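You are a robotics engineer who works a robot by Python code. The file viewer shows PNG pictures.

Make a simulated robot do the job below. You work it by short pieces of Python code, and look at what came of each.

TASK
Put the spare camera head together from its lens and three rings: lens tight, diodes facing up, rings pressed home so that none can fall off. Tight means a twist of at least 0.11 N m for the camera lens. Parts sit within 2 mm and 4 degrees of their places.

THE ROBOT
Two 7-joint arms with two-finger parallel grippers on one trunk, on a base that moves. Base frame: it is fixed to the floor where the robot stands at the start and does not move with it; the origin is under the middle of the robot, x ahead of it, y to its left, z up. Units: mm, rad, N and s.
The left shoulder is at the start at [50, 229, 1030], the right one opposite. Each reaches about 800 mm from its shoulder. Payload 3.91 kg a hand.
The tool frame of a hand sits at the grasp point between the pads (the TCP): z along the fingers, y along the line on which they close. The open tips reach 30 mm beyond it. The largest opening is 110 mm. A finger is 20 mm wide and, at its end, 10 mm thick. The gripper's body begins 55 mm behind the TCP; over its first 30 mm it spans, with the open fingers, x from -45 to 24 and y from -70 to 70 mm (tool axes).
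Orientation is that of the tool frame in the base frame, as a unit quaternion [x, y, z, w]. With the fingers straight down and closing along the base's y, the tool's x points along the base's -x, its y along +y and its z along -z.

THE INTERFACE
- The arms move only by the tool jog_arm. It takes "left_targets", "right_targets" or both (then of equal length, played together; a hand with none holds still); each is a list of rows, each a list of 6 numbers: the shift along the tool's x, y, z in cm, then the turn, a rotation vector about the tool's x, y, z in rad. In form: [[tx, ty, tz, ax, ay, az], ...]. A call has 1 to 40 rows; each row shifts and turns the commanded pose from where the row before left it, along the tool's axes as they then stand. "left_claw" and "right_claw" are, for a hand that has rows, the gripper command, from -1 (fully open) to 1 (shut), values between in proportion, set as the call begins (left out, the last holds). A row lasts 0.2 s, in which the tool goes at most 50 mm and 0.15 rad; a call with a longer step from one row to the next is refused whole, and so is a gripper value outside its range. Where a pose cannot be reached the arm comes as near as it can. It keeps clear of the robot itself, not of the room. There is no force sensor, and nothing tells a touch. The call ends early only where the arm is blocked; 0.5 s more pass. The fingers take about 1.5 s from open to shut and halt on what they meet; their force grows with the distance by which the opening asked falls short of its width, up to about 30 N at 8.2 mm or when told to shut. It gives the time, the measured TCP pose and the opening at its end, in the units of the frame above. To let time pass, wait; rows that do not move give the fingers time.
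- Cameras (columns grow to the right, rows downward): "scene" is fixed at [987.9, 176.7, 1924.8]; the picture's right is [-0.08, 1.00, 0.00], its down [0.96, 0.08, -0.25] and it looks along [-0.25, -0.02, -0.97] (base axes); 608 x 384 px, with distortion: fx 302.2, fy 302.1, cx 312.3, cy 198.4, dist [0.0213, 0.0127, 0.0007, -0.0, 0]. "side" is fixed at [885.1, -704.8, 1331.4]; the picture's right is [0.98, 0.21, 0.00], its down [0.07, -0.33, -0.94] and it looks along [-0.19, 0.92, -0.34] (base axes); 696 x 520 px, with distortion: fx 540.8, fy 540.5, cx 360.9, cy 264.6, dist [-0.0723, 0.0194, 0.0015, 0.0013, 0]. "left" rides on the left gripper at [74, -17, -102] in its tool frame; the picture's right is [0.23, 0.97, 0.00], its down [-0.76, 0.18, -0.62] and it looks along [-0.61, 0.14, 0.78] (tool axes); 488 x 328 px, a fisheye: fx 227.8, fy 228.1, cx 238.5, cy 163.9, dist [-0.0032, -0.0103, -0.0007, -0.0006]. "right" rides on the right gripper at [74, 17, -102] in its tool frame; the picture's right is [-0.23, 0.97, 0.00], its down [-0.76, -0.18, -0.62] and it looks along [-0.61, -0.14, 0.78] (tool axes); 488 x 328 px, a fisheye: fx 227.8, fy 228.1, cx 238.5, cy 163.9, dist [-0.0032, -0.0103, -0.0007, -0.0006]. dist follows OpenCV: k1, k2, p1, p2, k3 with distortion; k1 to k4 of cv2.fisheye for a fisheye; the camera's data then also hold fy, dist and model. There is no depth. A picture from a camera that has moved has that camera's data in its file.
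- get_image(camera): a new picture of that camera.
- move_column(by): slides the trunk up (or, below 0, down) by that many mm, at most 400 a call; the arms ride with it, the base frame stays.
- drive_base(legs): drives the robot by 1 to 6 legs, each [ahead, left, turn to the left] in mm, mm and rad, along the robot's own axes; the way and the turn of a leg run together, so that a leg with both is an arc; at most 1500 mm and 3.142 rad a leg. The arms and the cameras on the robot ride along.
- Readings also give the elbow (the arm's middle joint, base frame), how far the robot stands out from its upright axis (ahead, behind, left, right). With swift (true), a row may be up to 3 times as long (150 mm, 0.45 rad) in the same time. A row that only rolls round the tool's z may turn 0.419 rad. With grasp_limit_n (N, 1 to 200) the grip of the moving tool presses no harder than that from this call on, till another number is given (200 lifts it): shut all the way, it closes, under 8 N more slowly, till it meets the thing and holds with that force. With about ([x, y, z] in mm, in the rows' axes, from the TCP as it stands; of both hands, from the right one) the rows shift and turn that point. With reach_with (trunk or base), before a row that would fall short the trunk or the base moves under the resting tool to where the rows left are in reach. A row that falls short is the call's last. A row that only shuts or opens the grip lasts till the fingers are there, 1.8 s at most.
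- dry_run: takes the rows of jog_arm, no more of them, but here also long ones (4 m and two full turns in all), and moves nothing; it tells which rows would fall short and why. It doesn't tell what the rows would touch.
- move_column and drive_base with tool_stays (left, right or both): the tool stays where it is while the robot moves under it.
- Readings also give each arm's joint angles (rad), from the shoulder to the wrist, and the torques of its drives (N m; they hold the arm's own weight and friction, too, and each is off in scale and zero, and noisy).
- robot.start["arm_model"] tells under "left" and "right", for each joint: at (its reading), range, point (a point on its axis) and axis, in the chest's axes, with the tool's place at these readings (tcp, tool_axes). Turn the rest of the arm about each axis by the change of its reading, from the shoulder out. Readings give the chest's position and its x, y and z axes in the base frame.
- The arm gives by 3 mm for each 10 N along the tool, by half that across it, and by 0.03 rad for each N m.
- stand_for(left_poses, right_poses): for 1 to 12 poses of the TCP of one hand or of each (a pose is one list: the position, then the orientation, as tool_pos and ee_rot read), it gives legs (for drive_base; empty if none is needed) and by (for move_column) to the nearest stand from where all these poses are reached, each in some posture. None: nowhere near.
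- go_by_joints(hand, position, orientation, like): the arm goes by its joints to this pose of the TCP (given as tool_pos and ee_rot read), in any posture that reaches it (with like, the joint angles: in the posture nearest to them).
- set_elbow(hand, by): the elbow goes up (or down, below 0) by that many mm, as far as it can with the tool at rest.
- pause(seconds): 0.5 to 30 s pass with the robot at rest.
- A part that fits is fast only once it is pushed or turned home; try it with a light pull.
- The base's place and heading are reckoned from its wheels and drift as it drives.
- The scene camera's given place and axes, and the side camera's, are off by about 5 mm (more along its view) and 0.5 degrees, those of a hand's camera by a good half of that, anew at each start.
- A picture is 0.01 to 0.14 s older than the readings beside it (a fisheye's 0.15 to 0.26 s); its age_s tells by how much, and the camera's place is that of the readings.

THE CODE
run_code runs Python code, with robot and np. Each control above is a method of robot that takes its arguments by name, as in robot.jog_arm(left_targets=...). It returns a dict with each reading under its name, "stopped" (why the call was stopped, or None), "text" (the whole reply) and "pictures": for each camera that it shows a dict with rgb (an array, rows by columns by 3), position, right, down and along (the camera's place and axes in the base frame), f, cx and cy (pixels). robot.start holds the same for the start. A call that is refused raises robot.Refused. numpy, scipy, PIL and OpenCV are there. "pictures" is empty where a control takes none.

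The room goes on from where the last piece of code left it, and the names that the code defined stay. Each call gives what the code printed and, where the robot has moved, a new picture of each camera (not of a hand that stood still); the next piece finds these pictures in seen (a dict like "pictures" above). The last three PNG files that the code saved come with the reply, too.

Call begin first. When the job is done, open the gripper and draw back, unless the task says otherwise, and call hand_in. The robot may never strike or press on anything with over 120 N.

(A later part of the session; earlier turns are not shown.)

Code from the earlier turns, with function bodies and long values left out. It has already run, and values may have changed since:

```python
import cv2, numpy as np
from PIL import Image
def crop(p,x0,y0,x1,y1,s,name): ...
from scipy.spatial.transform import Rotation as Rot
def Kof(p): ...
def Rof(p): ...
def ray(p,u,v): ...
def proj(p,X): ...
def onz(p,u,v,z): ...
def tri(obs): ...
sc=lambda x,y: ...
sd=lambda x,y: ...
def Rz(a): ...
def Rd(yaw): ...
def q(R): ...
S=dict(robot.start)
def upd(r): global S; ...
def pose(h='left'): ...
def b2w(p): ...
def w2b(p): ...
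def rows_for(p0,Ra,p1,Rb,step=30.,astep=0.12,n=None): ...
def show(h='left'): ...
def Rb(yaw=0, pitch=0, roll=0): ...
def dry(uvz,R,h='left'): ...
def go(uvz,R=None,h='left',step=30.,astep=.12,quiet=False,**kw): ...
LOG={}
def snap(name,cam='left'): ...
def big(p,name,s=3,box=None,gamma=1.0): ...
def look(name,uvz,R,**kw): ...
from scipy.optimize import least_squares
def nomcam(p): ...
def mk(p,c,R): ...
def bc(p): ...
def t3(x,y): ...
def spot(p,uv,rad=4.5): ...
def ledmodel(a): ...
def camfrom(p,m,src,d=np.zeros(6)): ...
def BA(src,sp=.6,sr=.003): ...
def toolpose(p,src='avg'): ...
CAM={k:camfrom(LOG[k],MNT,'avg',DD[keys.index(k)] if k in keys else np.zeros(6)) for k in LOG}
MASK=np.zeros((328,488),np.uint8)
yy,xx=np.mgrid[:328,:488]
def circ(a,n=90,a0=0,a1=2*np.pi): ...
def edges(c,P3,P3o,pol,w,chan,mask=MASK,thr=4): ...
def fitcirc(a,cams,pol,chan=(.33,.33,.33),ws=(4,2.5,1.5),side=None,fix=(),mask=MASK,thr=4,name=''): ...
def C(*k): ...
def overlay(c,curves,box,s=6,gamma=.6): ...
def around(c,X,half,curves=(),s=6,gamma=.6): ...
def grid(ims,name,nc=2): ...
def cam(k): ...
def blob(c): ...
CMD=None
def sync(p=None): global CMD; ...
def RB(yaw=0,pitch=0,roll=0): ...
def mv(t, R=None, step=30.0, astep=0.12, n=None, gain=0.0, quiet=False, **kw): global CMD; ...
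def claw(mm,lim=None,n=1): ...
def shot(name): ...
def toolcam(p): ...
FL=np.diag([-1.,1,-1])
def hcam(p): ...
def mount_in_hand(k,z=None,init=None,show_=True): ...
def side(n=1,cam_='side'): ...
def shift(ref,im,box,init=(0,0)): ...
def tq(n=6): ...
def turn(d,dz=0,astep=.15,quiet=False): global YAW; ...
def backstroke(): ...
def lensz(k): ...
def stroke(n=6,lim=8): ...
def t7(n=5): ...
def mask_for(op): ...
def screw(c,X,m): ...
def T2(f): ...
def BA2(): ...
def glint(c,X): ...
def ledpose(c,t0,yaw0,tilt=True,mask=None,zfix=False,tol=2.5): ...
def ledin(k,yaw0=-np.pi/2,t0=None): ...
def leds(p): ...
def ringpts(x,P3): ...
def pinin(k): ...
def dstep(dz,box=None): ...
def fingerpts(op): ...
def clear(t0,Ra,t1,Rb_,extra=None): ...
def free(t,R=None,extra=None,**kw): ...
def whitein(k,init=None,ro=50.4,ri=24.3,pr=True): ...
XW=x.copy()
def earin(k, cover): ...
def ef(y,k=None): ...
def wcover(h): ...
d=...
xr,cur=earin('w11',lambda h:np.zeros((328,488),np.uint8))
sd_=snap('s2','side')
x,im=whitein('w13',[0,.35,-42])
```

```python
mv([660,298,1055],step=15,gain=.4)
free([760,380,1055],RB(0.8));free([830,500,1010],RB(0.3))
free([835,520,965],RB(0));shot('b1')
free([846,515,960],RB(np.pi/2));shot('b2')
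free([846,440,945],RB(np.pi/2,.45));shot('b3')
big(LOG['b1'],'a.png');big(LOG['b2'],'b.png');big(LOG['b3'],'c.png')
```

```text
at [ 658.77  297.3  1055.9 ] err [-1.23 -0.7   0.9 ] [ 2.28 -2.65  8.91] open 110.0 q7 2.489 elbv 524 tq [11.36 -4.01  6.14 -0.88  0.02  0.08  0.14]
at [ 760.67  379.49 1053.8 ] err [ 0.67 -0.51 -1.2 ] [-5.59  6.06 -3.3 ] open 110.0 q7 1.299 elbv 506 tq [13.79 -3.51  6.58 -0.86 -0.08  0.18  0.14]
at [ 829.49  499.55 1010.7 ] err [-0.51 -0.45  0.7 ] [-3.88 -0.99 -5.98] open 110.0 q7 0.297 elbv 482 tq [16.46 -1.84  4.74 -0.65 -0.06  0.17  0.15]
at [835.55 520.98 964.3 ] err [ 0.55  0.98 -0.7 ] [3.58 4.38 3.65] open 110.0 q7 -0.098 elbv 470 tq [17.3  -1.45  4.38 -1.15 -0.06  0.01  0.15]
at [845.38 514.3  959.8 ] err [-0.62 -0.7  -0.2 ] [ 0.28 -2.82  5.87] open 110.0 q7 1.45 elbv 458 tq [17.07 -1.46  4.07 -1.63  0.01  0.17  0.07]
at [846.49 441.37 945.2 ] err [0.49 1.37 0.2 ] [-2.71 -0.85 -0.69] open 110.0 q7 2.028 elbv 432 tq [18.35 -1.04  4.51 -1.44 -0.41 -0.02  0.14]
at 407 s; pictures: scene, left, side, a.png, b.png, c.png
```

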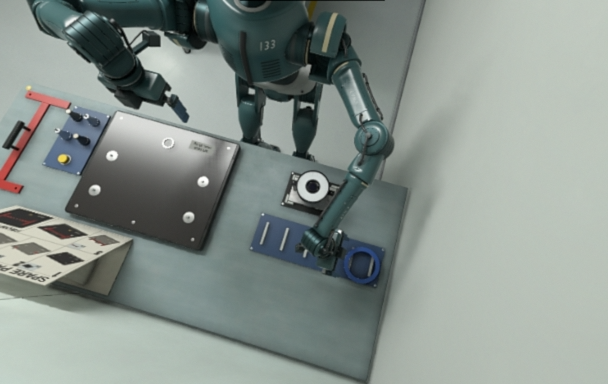

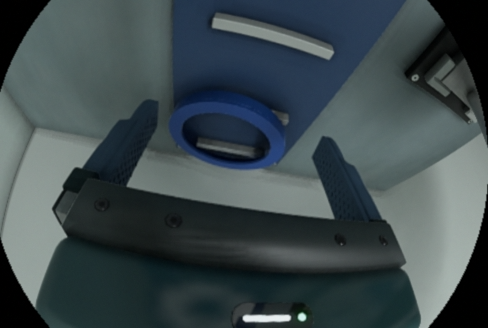

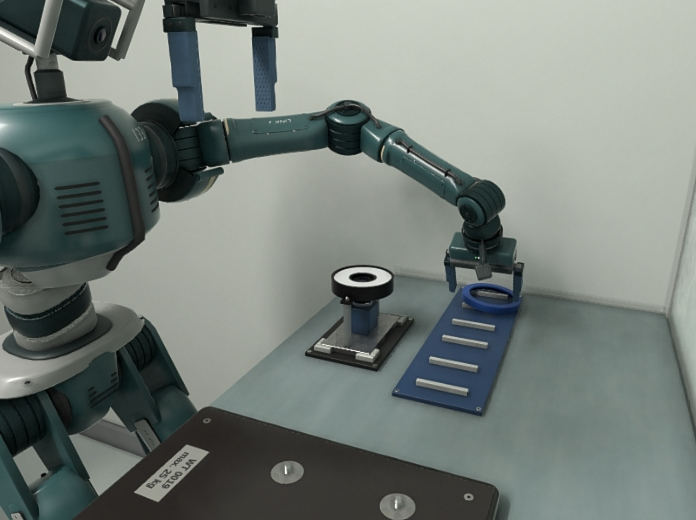

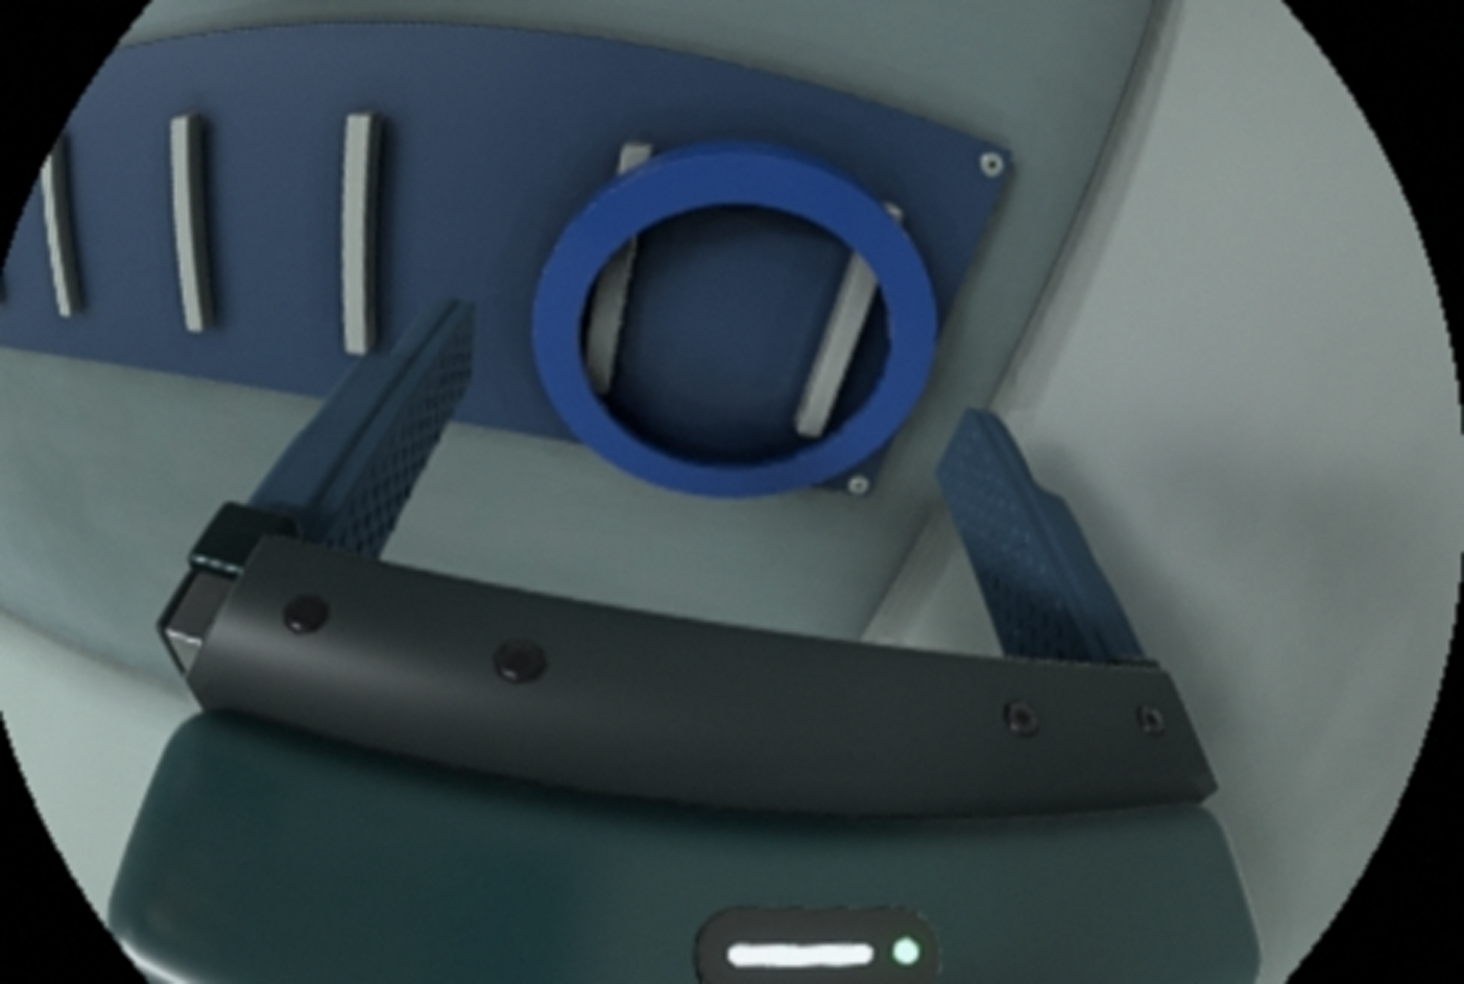

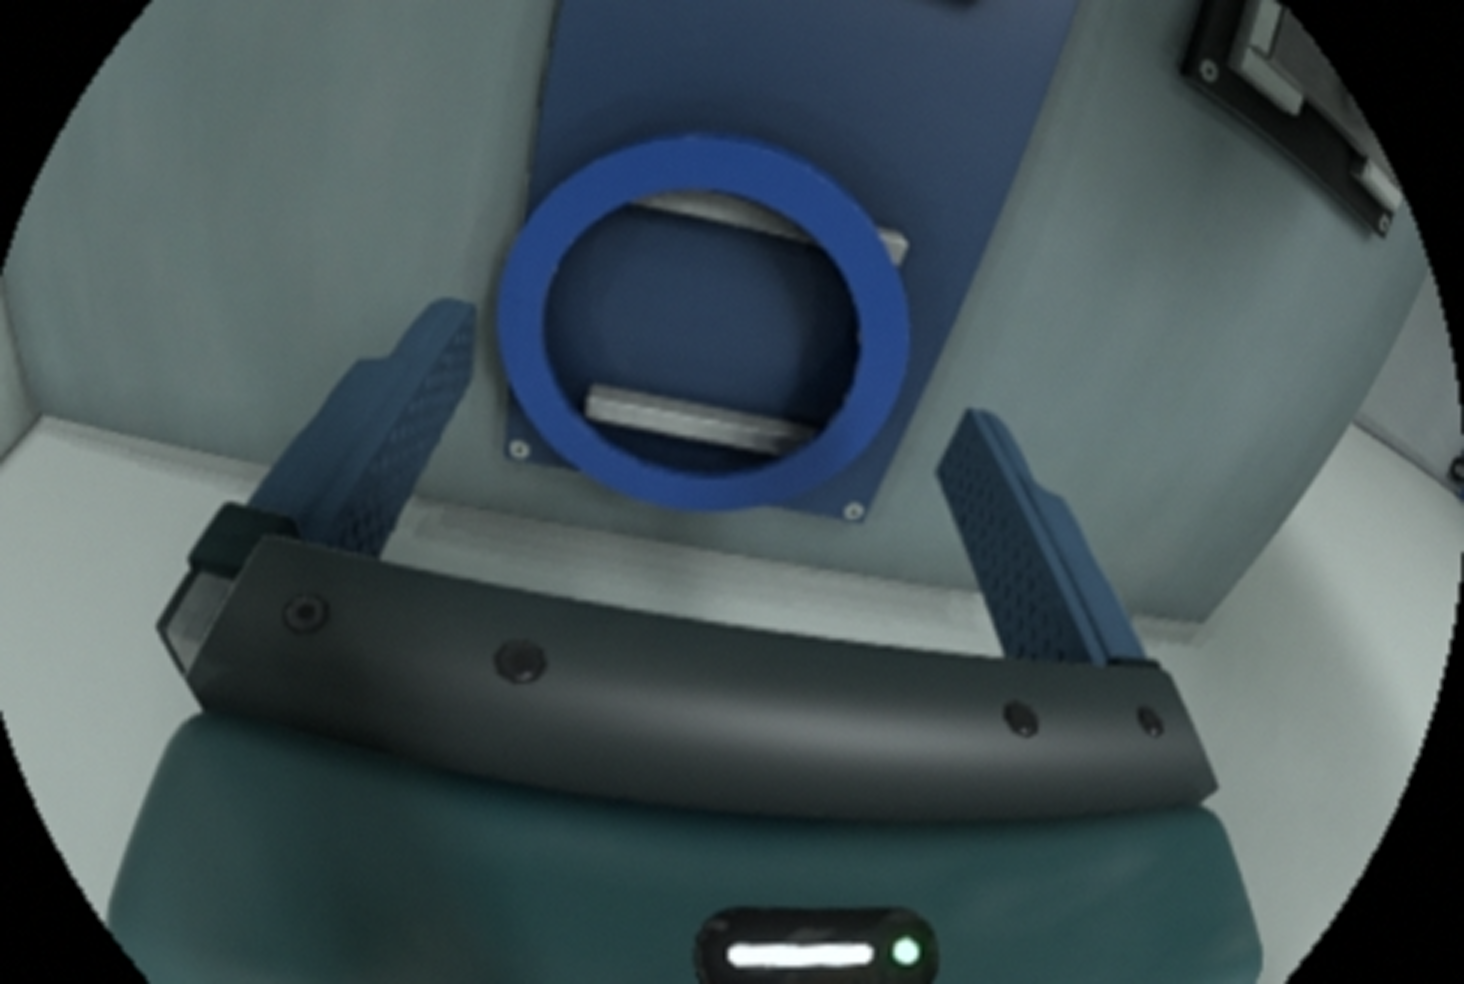

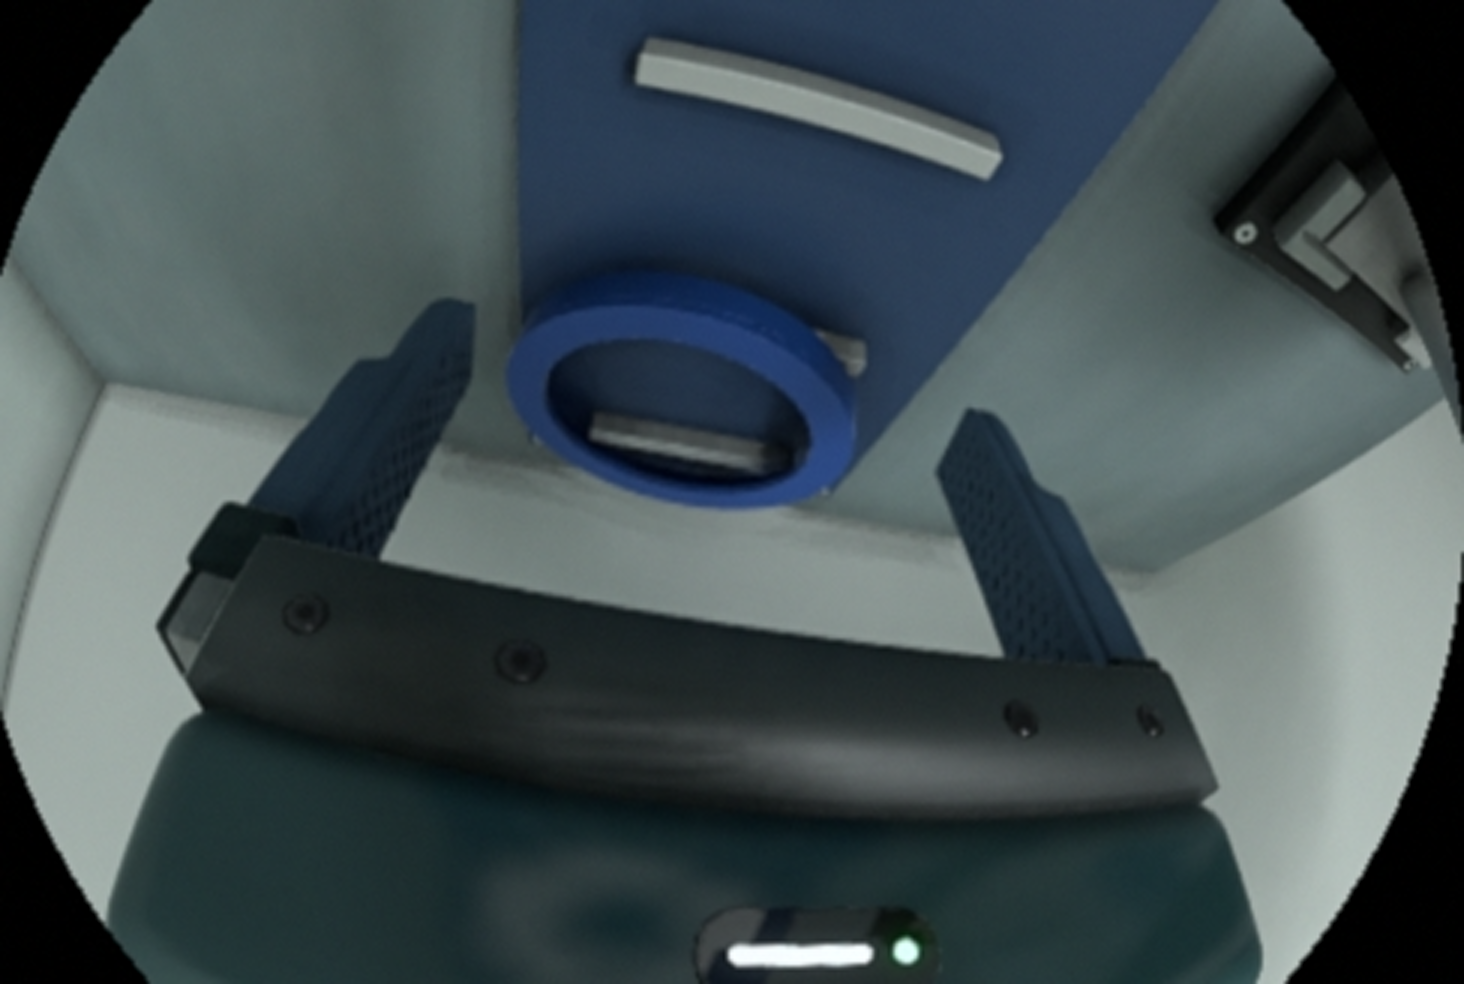

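```python
Bc=C('b1','b2','b3','r2','r3','r5')
bo=fitcirc([850,526,888,60],Bc,-1,chan=(-1,0,1),name='blue out top',side='far',ws=(5,3,1.5))
bi=fitcirc([*bo[:3],46],Bc,1,chan=(-1,0,1),name='blue in top',side='near',ws=(4,2,1.5))
bb=fitcirc([*bo[:2],877,bo[3]],C('b1','b3','r2','r3'),-1,chan=(-1,0,1),name='blue out bottom',side='near',ws=(3,1.5),fix=(0,1,3))
bf=fitcirc([*bi[:2],bi[2]-3,bi[3]],C('b1','b2','b3'),1,chan=(0,0,1),name='flange underside',side='far',ws=(3,1.5),fix=(0,1,3),thr=2)
grid([around(CAM[k],bo[:3],75,[circ(a,40) for a in (bo,bi,bb,bf)],5,.5) for k in ['b1','b2','b3','r3']],'a.png')
big(LOG['b3'],'b.png',11,(162,82,292,177),.45)
```

```text
blue out top [845.73 527.55 883.37  61.61] n 237 med 0.3
blue in top [851.58 528.55 888.4   47.35] n 163 med 0.29
blue out bottom [845.73 527.55 876.98  61.61] n 20 med 0.63
flange underside [851.58 528.55 885.17  47.35] n 44 med 0.77
at 407 s; pictures: a.png, b.png
```

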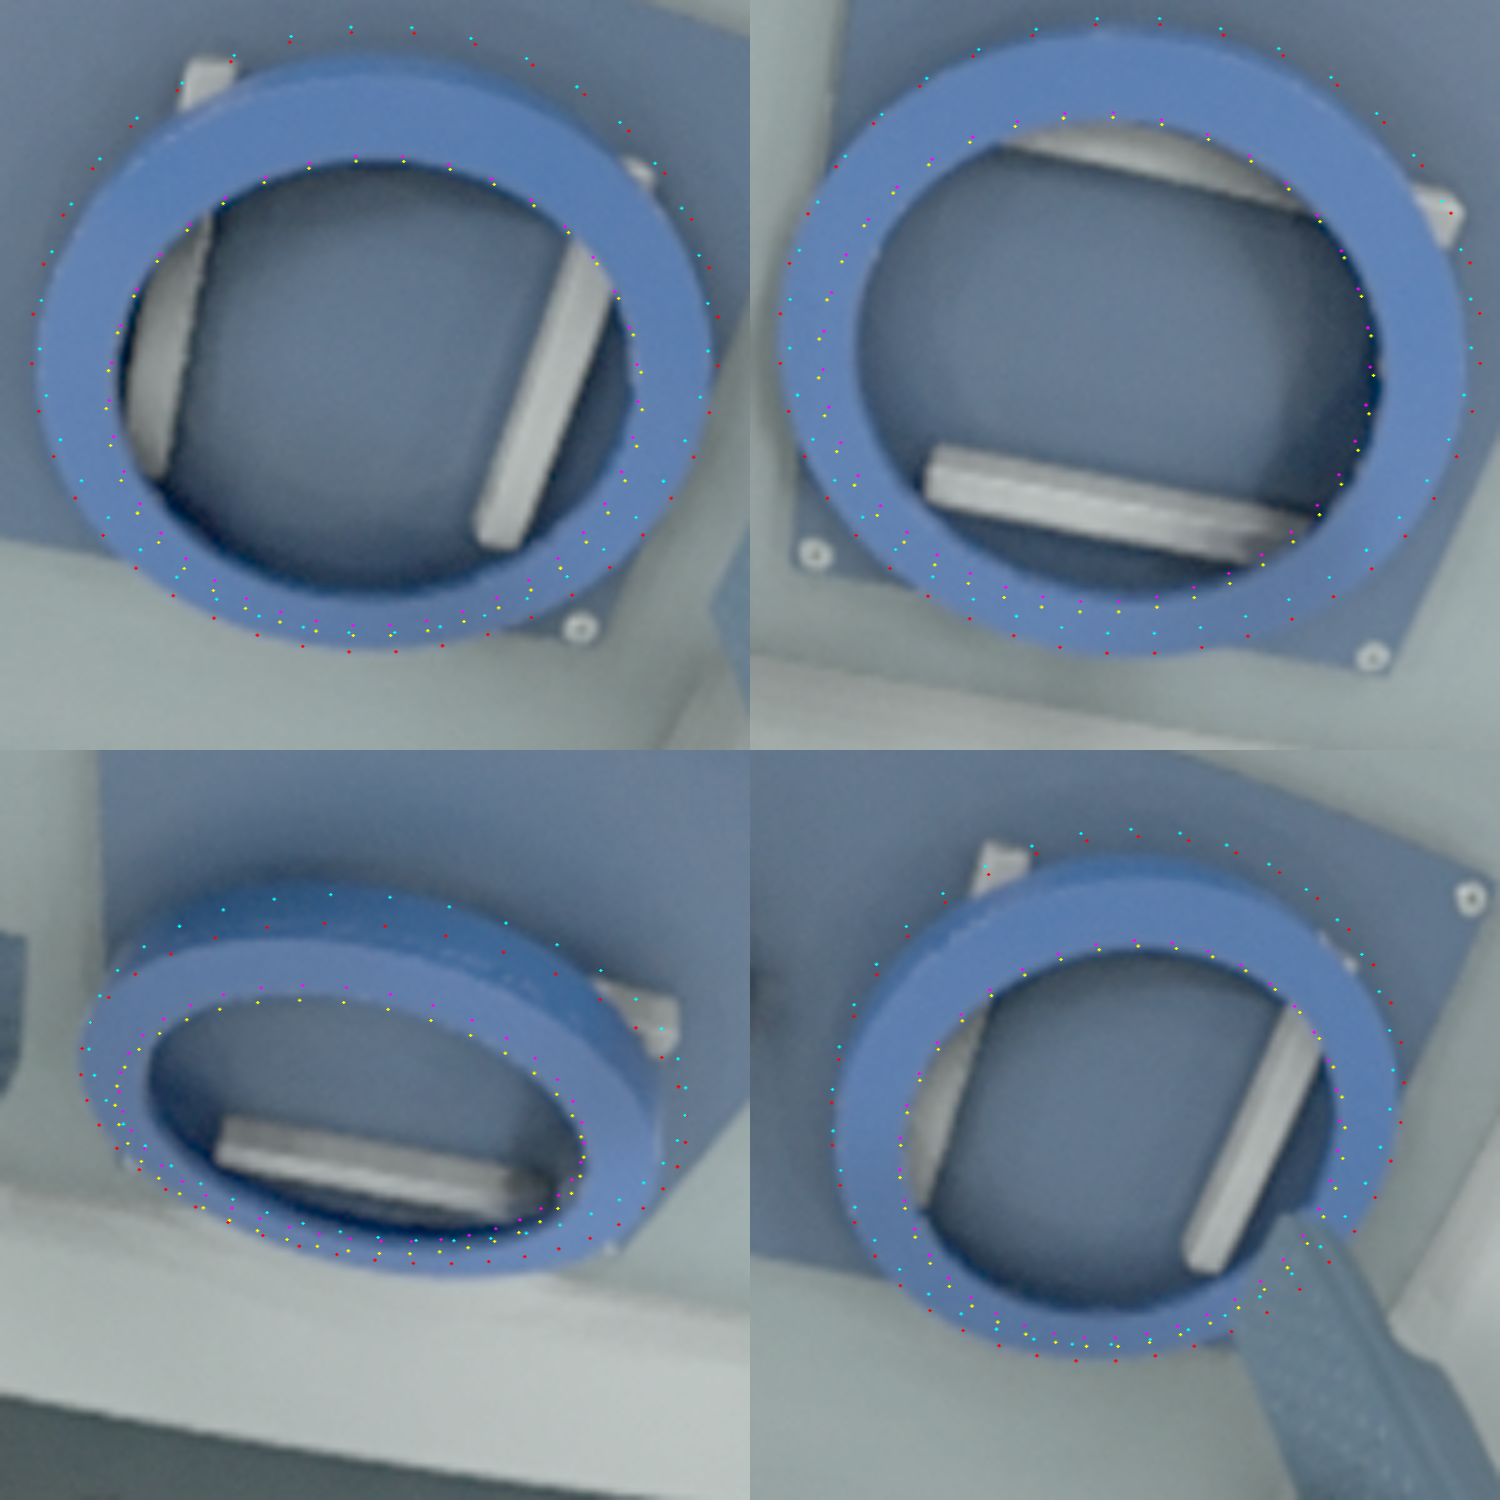

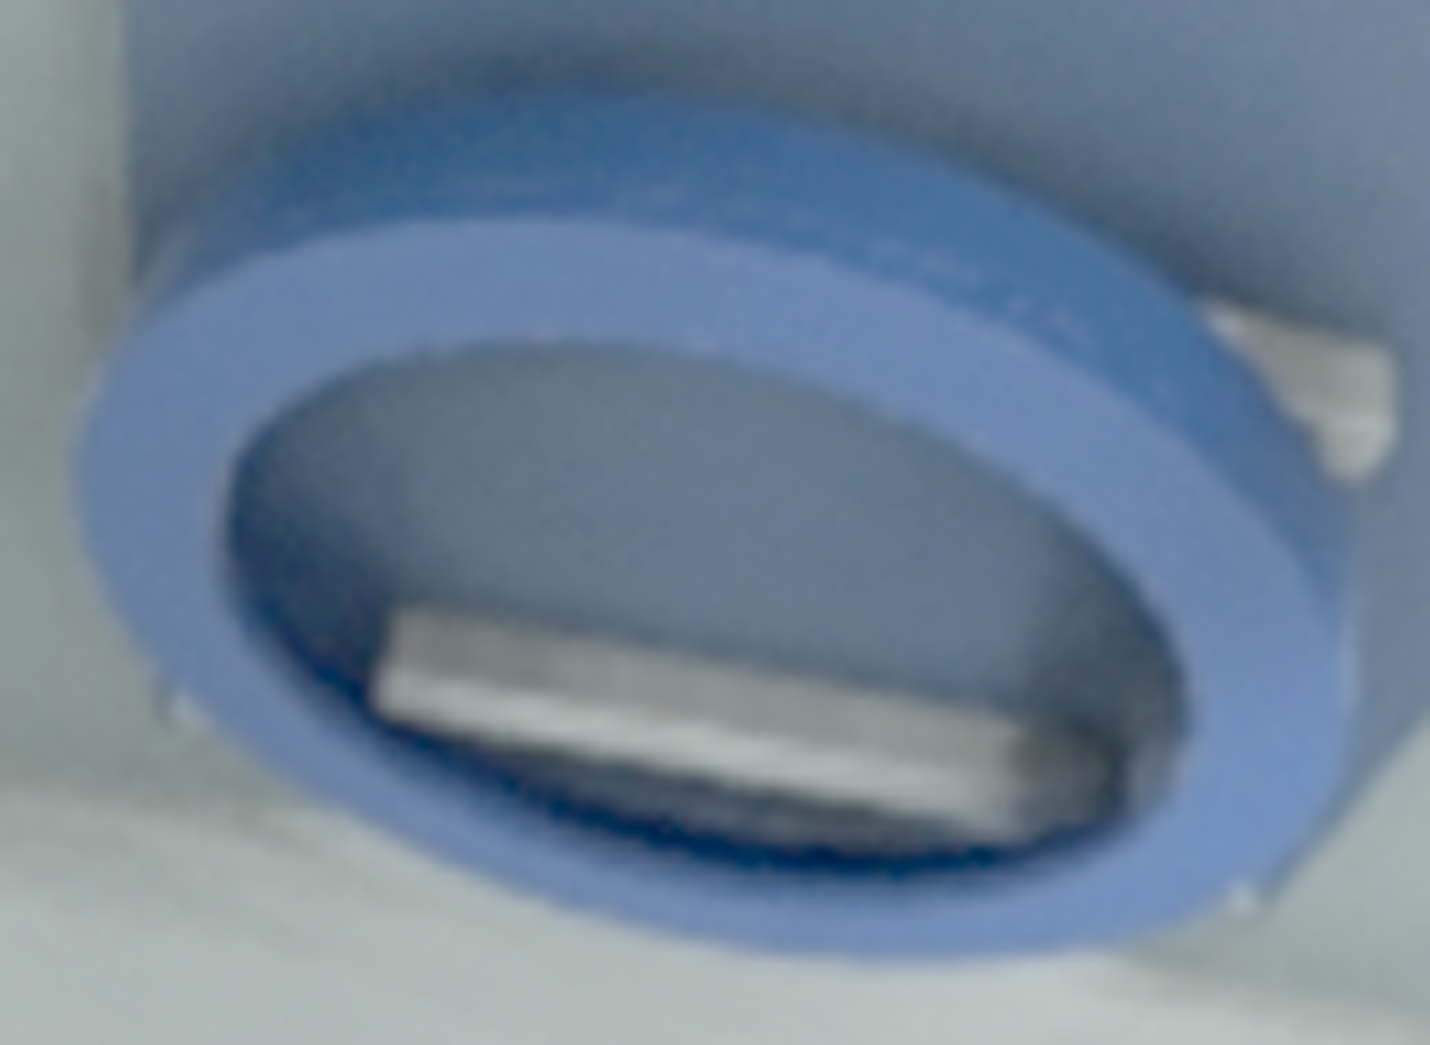

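```python
t11=lambda x,y:(162+(x+.5)/11-.5,82+(y+.5)/11-.5)
PO={'b1':[t3(*a) for a in[(533,325),(936,325),(735,497),(740,153)]],'b2':[t3(*a) for a in[(498,320),(908,335),(705,511)]],'b3':[t11(*a) for a in[(78,480),(1345,680),(900,966),(540,218)]]}
PI={'b1':[t3(*a) for a in[(582,325),(890,320),(735,204),(735,468)]],'b2':[t3(*a) for a in[(543,325),(861,335),(705,191),(705,478)]],'b3':[t11(*a) for a in[(228,520),(1187,720),(570,343),(880,905)]]}
def f(y):
    return np.array([np.linalg.norm(onz(CAM[k],*uv,y[2])[:2]-y[:2])-r for D,r in((PO,y[3]),(PI,y[4])) for k in D for uv in D[k]])
s=least_squares(f,[848,528,888,59,45]);print(s.x,s.fun.std());y=s.x
Bc=C('b1','b2','b3','r2','r3')
bo=fitcirc([*y[:3],y[3]],Bc,0,chan=(.3,.59,.11),name='blue out top',side='far',ws=(1.5,1),thr=2)
bi=fitcirc([*y[:3],y[4]],Bc,0,chan=(.3,.59,.11),name='blue in top',side='near',ws=(1.5,1),thr=2)
cur=[circ([*y[:2],z,r],60) for z,r in((y[2],y[3]),(y[2],y[4]),(877.2,y[3]),(y[2]-3,y[4]),(877.2,55.5))]
Image.fromarray(overlay(CAM['b3'],cur,(162,82,292,177),11,.45)).save('a.png')
Image.fromarray(overlay(CAM['b2'],cur,(155,35,315,180),8,.45)).save('b.png')
```

```text
[847.61 527.63 887.71  59.01  45.28] 1.7095470212655894
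blue out top [846.77 527.23 888.02  58.67] n 144 med 0.34
blue in top [848.69 527.18 889.28  45.36] n 59 med 0.35
at 407 s; pictures: a.png, b.png
```

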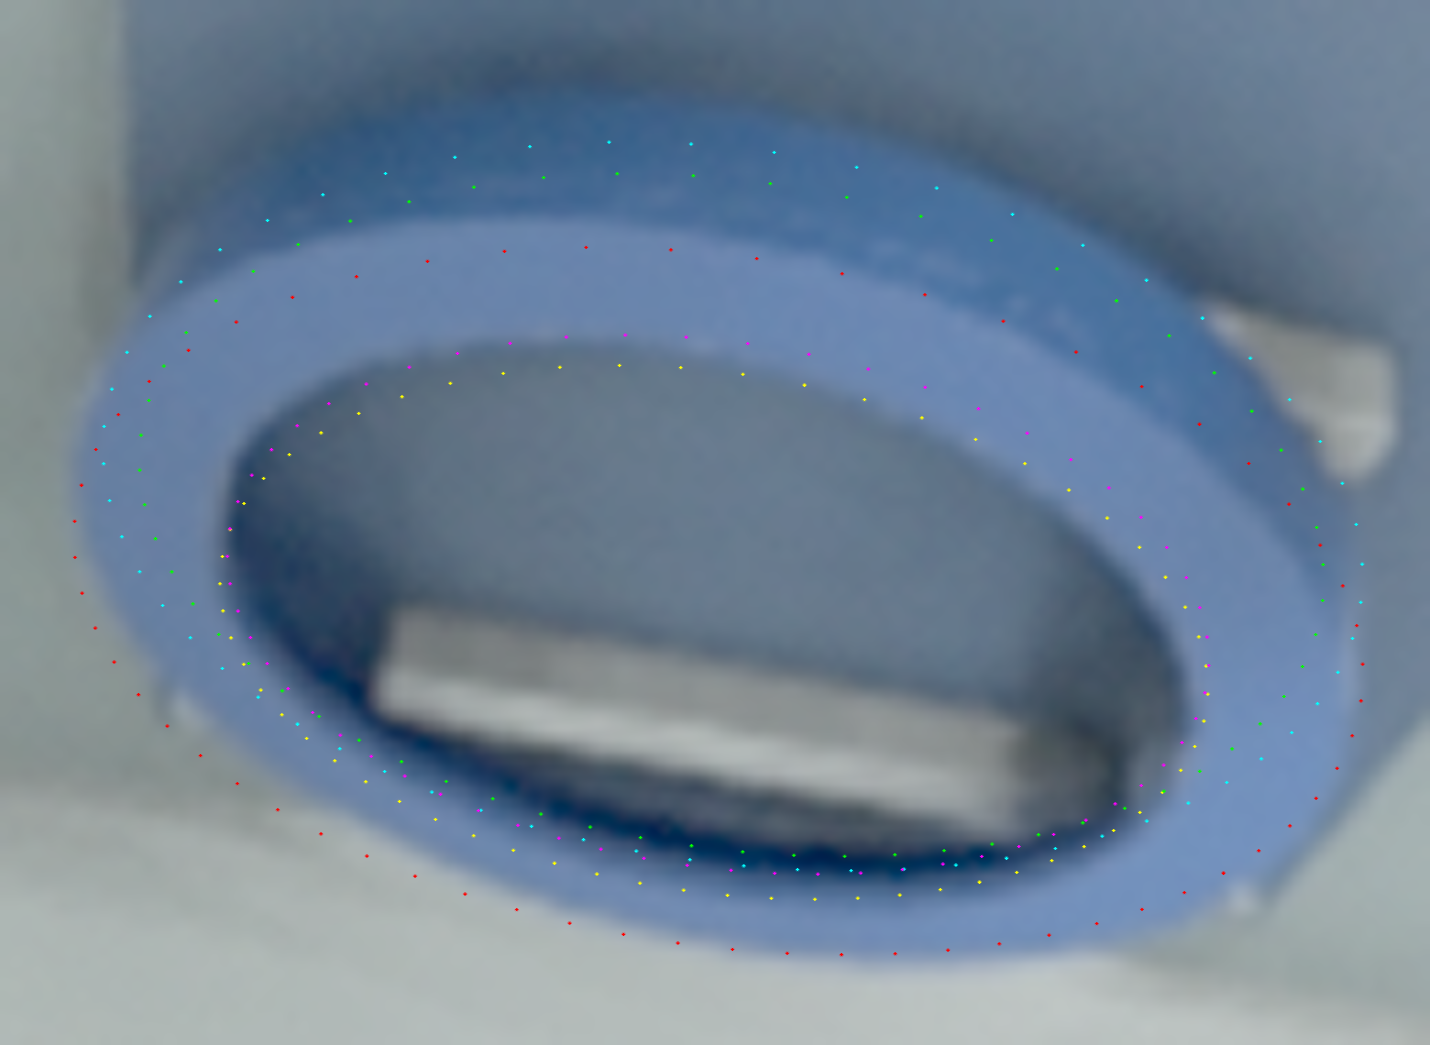

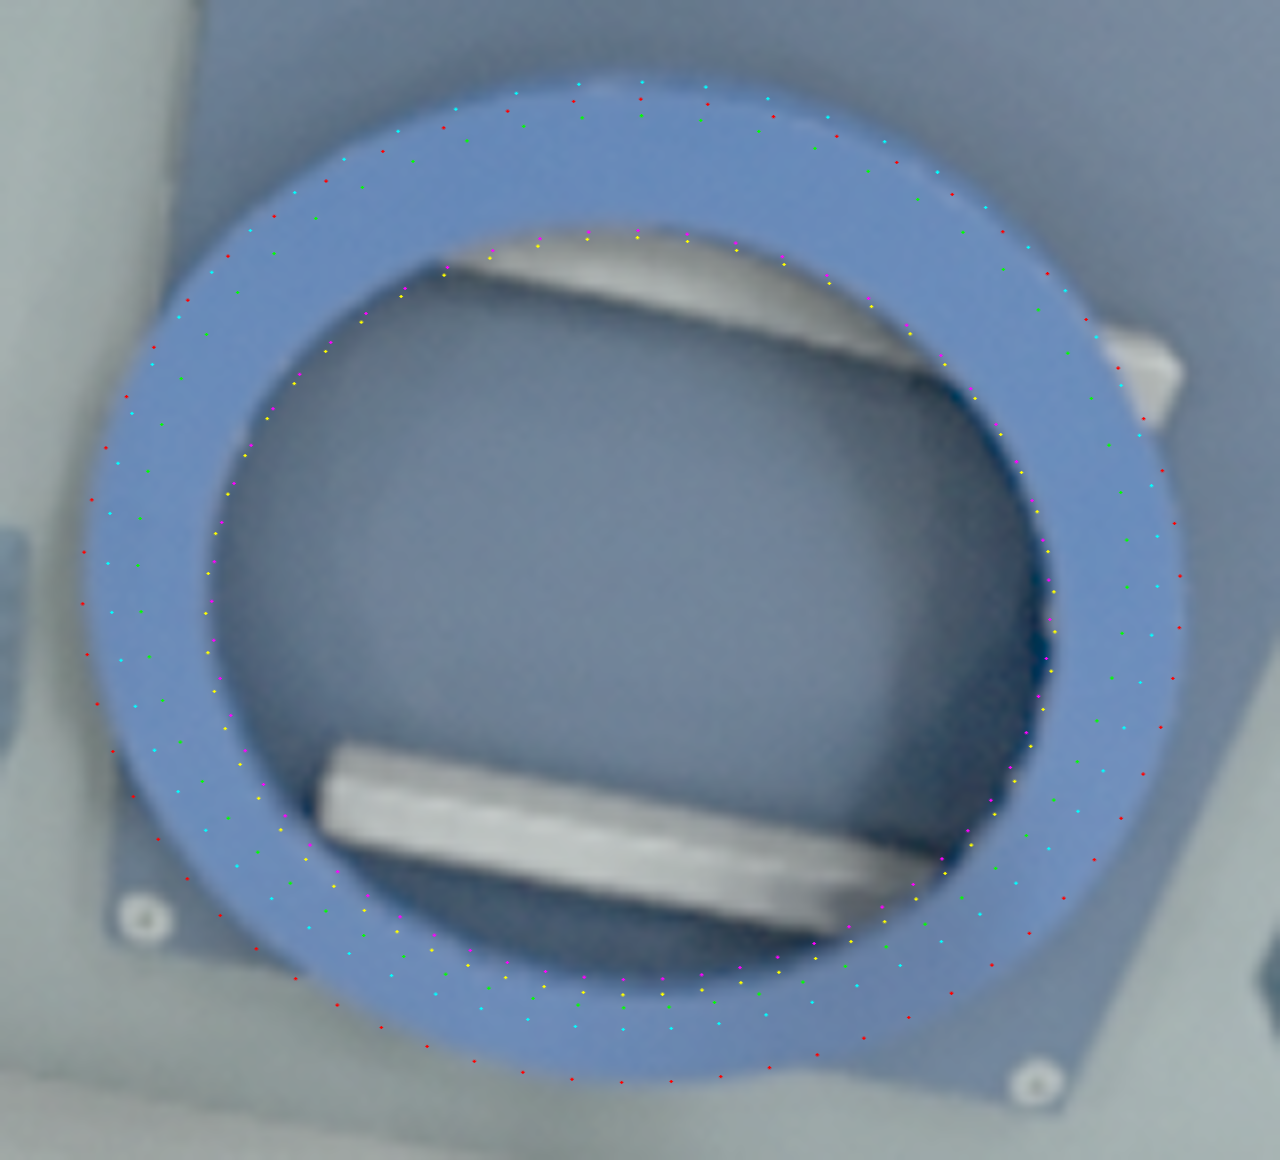

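```python
def tc(x,r,z=0,n=120): return circ([0,0,z,r],n)@Rot.from_rotvec([x[3],x[4],0]).as_matrix().T+x[:3]
def onplane(c,uv,x):
    o,d=ray(c,*uv);n=Rot.from_rotvec([x[3],x[4],0]).as_matrix()[:,2];return o+d*((x[:3]-o)@n)/(d@n)
def f(y): return np.array([np.linalg.norm(onplane(CAM[k],uv,y)-y[:3])-r for D,r in((PO,y[5]),(PI,y[6])) for k in D for uv in D[k]])
s=least_squares(f,[848,528,888,0,0,59,45]);print(s.x,s.x[3:5]*1000,s.fun.std());y=s.x
def bluefit(cams,y,free_r=True,ws=(2,1.5,1),mask=MASK,chan=(.15,.3,.55),prior=None):
    y=np.array(y,float)
    for w in ws:
        E=[]
        for c in cams:
            for j in (5,6):
                P3=tc(y,y[j]);e,n,ok=edges(c,P3,tc(y,y[j]+1),0,w,chan,mask,2.5)
                E.append((c,j,e,n,ok))
        def f(z):
            if not free_r: z=np.r_[z,y[5:]]
            return np.concatenate([((proj(c,tc(z,z[j]))-e)*n).sum(1)[ok] for c,j,e,n,ok in E])
        s=least_squares(f,y if free_r else y[:5],loss='cauchy',f_scale=.25);y[:len(s.x)]=s.x
    print('blue',y[:3],'tilt mrad',y[3:5]*1000,'r',y[5:],'n',len(s.fun),'med',np.median(abs(s.fun)).round(2));return y
yb=bluefit(Bc,y)
cur=[tc(yb,yb[5],0,60),tc(yb,yb[6],0,60),tc(yb,yb[5],-13,60),tc(yb,yb[6],-3,60),tc(yb,55.5,-13,60)]
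Image.fromarray(overlay(CAM['b3'],cur,(162,82,292,177),11,.45)).save('a.png')
grid([around(CAM[k],bo[:3],75,cur[:3],5,.5) for k in ['b1','b2','r2','r3']],'b.png')
```

```text
[848.66 527.88 886.88  -0.     0.09  59.27  45.37] [-4.7  88.13] 0.3443483303795741
blue [848.92 527.23 887.16] tilt mrad [-6.91 91.85] r [59.37 45.43] n 958 med 0.27
at 407 s; pictures: a.png, b.png
```

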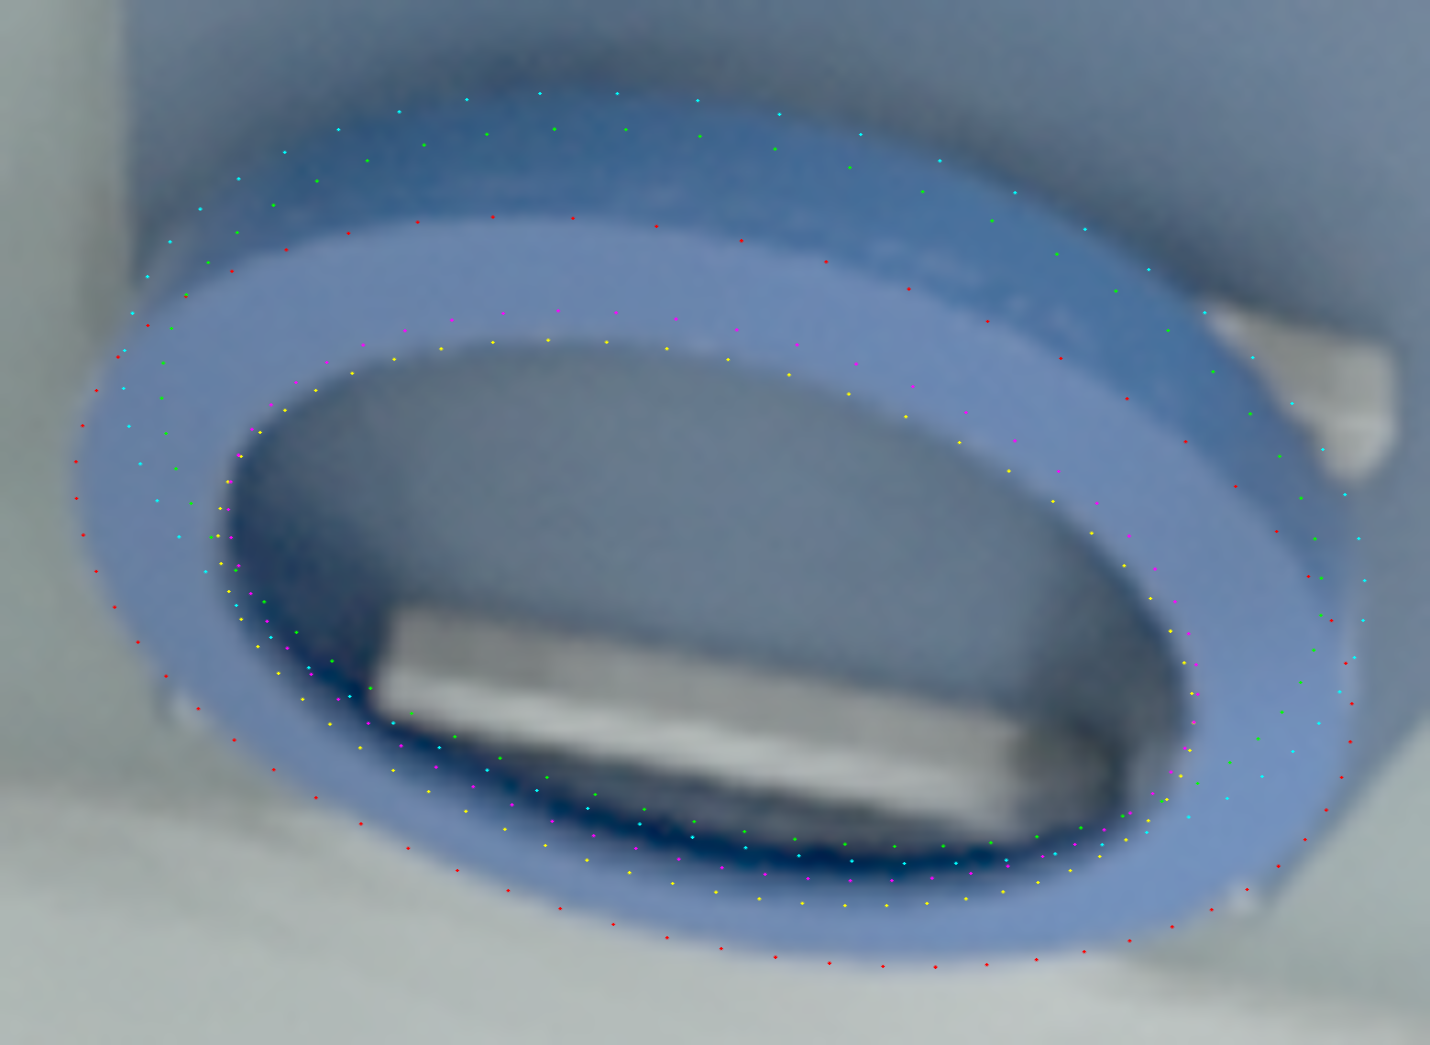

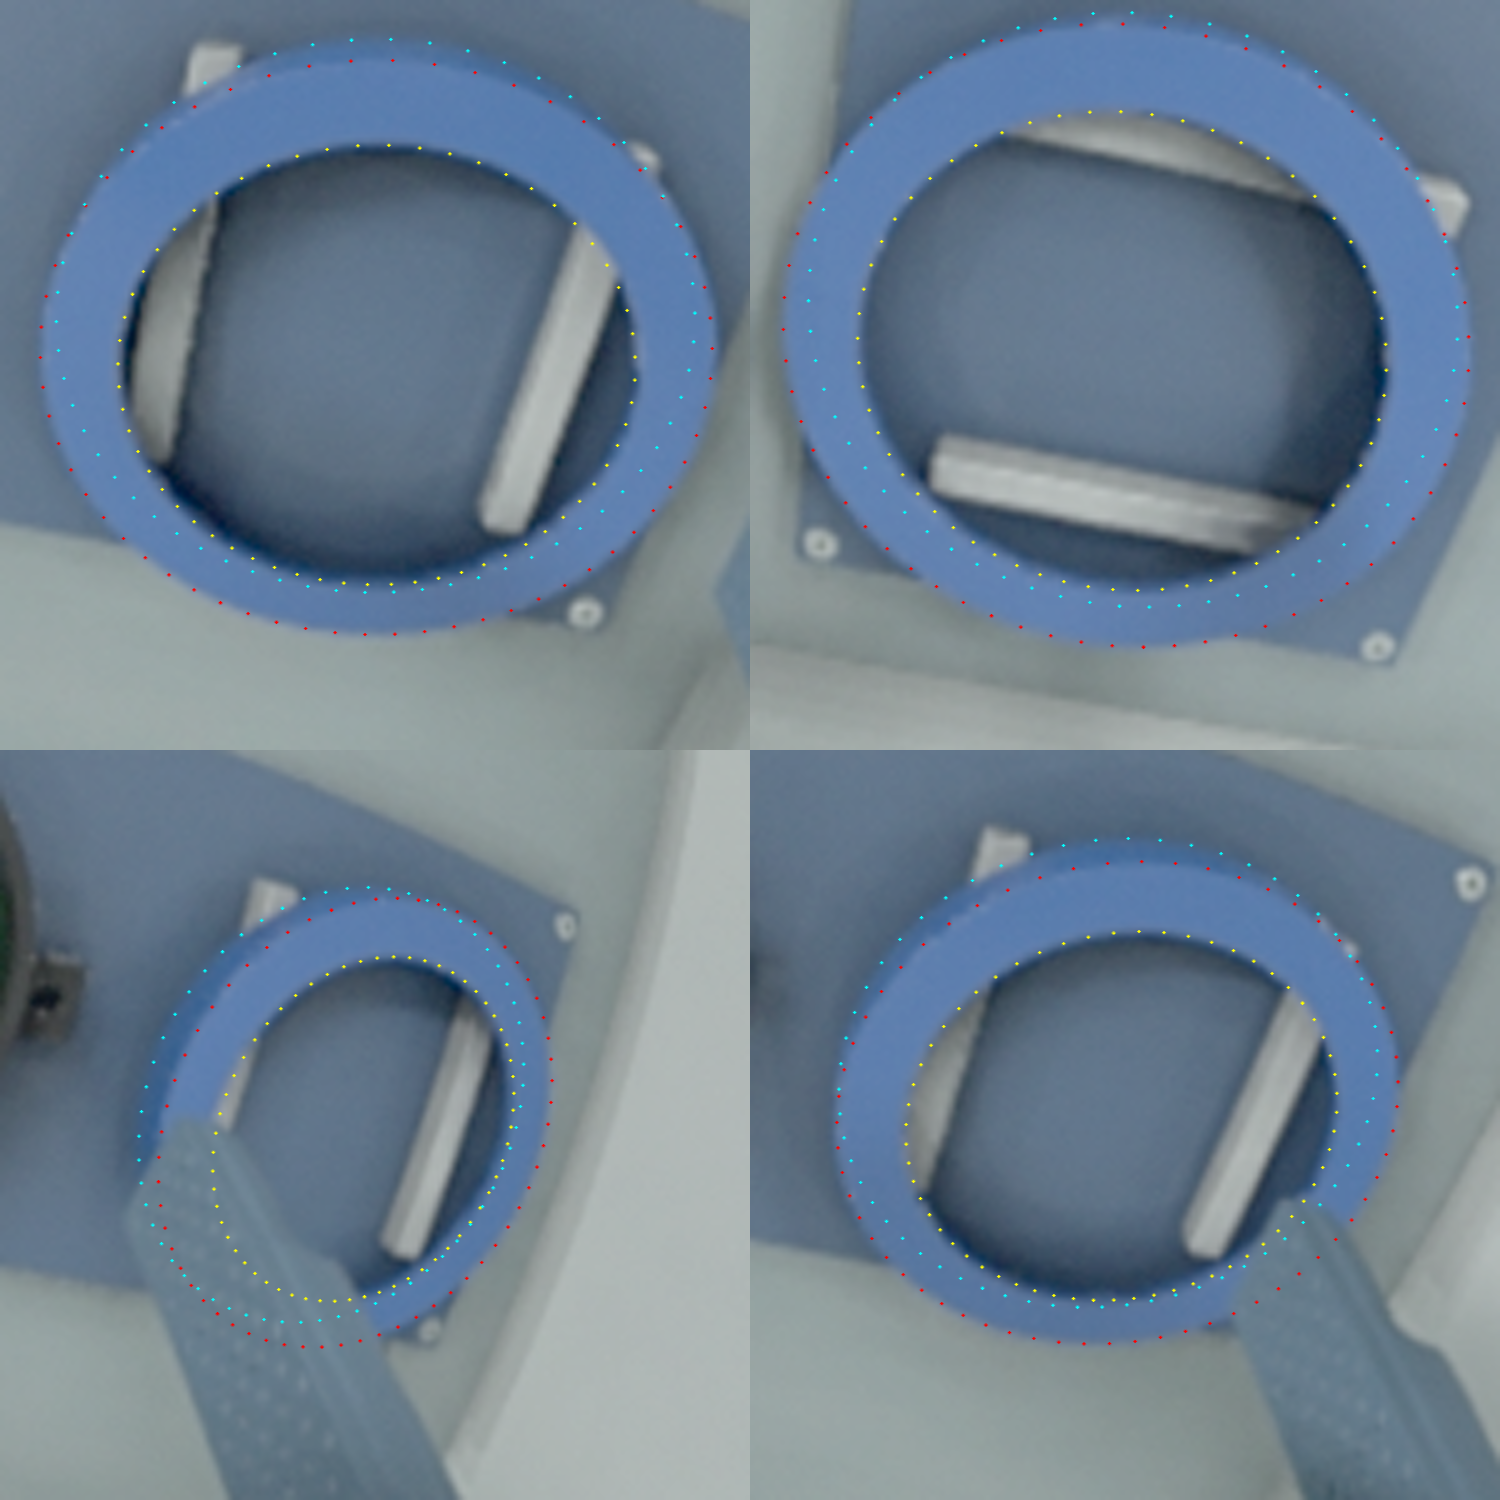

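```python
RR=Rot.from_rotvec([yb[3],yb[4],0]).as_matrix();Rg=RR@RB(-0.5);Rh=Rg@FL
TG=yb[:3]-Rh@np.array([0,51.9+.4,-24.85]);print(TG)
free([835,470,975],RB(0.6,0.1))
free(TG+Rh@[0,0,35],Rg)
claw(32)
def mask2(op):
    m=mask_for(max(op,50.1)) if op>50 else None
    if m is None:
        m=np.zeros((328,488),np.uint8);h=hcam(LOG['h1'])
        cv2.fillPoly(m,[(np.array([(0,984),(0,700),(150,620),(240,520),(395,545),(985,640),(1170,650),(1464,700),(1464,984)])/3).astype(np.int32)],1)
        for s in (-1,1):
            pts=[[x,0.5+s*(op/2+y),z] for x in(-12,12) for y,z in((-2,-32),(12,-32),(19,-5),(-2,55),(20,55))]
            cv2.fillPoly(m,[np.round(cv2.convexHull(proj(h,pts).astype(np.float32))).astype(np.int32)],1)
        m[(xx-238.5)**2+(yy-164)**2>232**2]=1
    return m
def bluein(k,init=None,ws=(3,2,1.2),chan=(.15,.3,.55)):
    shot(k);p=LOG[k];h=hcam(p);t,R=toolpose(p);Rh=R@FL
    if init is None:
        n=Rh.T@RR[:,2];init=[*(Rh.T@(yb[:3]-t)),-n[1],n[0]]
    y=bluefit([h],[*init[:5],59.35,45.4],free_r=False,ws=ws,mask=mask2(S['left_opening']),chan=chan)
    n=Rh@Rot.from_rotvec([y[3],y[4],0]).as_matrix()[:,2];print('   bench',t+Rh@y[:3],'tilt',np.array([-n[1],n[0]])*1000)
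    return y,overlay(h,[tc(y,y[5],0,50),tc(y,y[6],0,50)],(190,20,440,230),5,.6)
y,im=bluein('b4');Image.fromarray(im).save('a.png')
```

```text
[826.24 481.51 914.53]
at [834.55 468.03 975.4 ] err [-0.45 -1.97  0.4 ] [ 3.66 -2.81 -2.78] open 110.0 q7 0.778 elbv 489 tq [15.96 -1.95  5.69 -0.8  -0.08  0.25  0.15]
at [829.83 482.27 950.  ] err [0.37 0.52 0.62] [-5.1   3.04 -0.91] open 110.0 q7 -0.524 elbv 460 tq [16.64 -0.2   4.38 -0.81 -0.09  0.08  0.14]
opening 31.6
blue [  0.43  52.76 -60.35] tilt mrad [ 5.17 -0.04] r [59.35 45.4 ] n 179 med 0.13
   bench [848.53 527.02 887.47] tilt [-6.61 90.6 ]
at 414 s; pictures: scene, left, side, a.png
```

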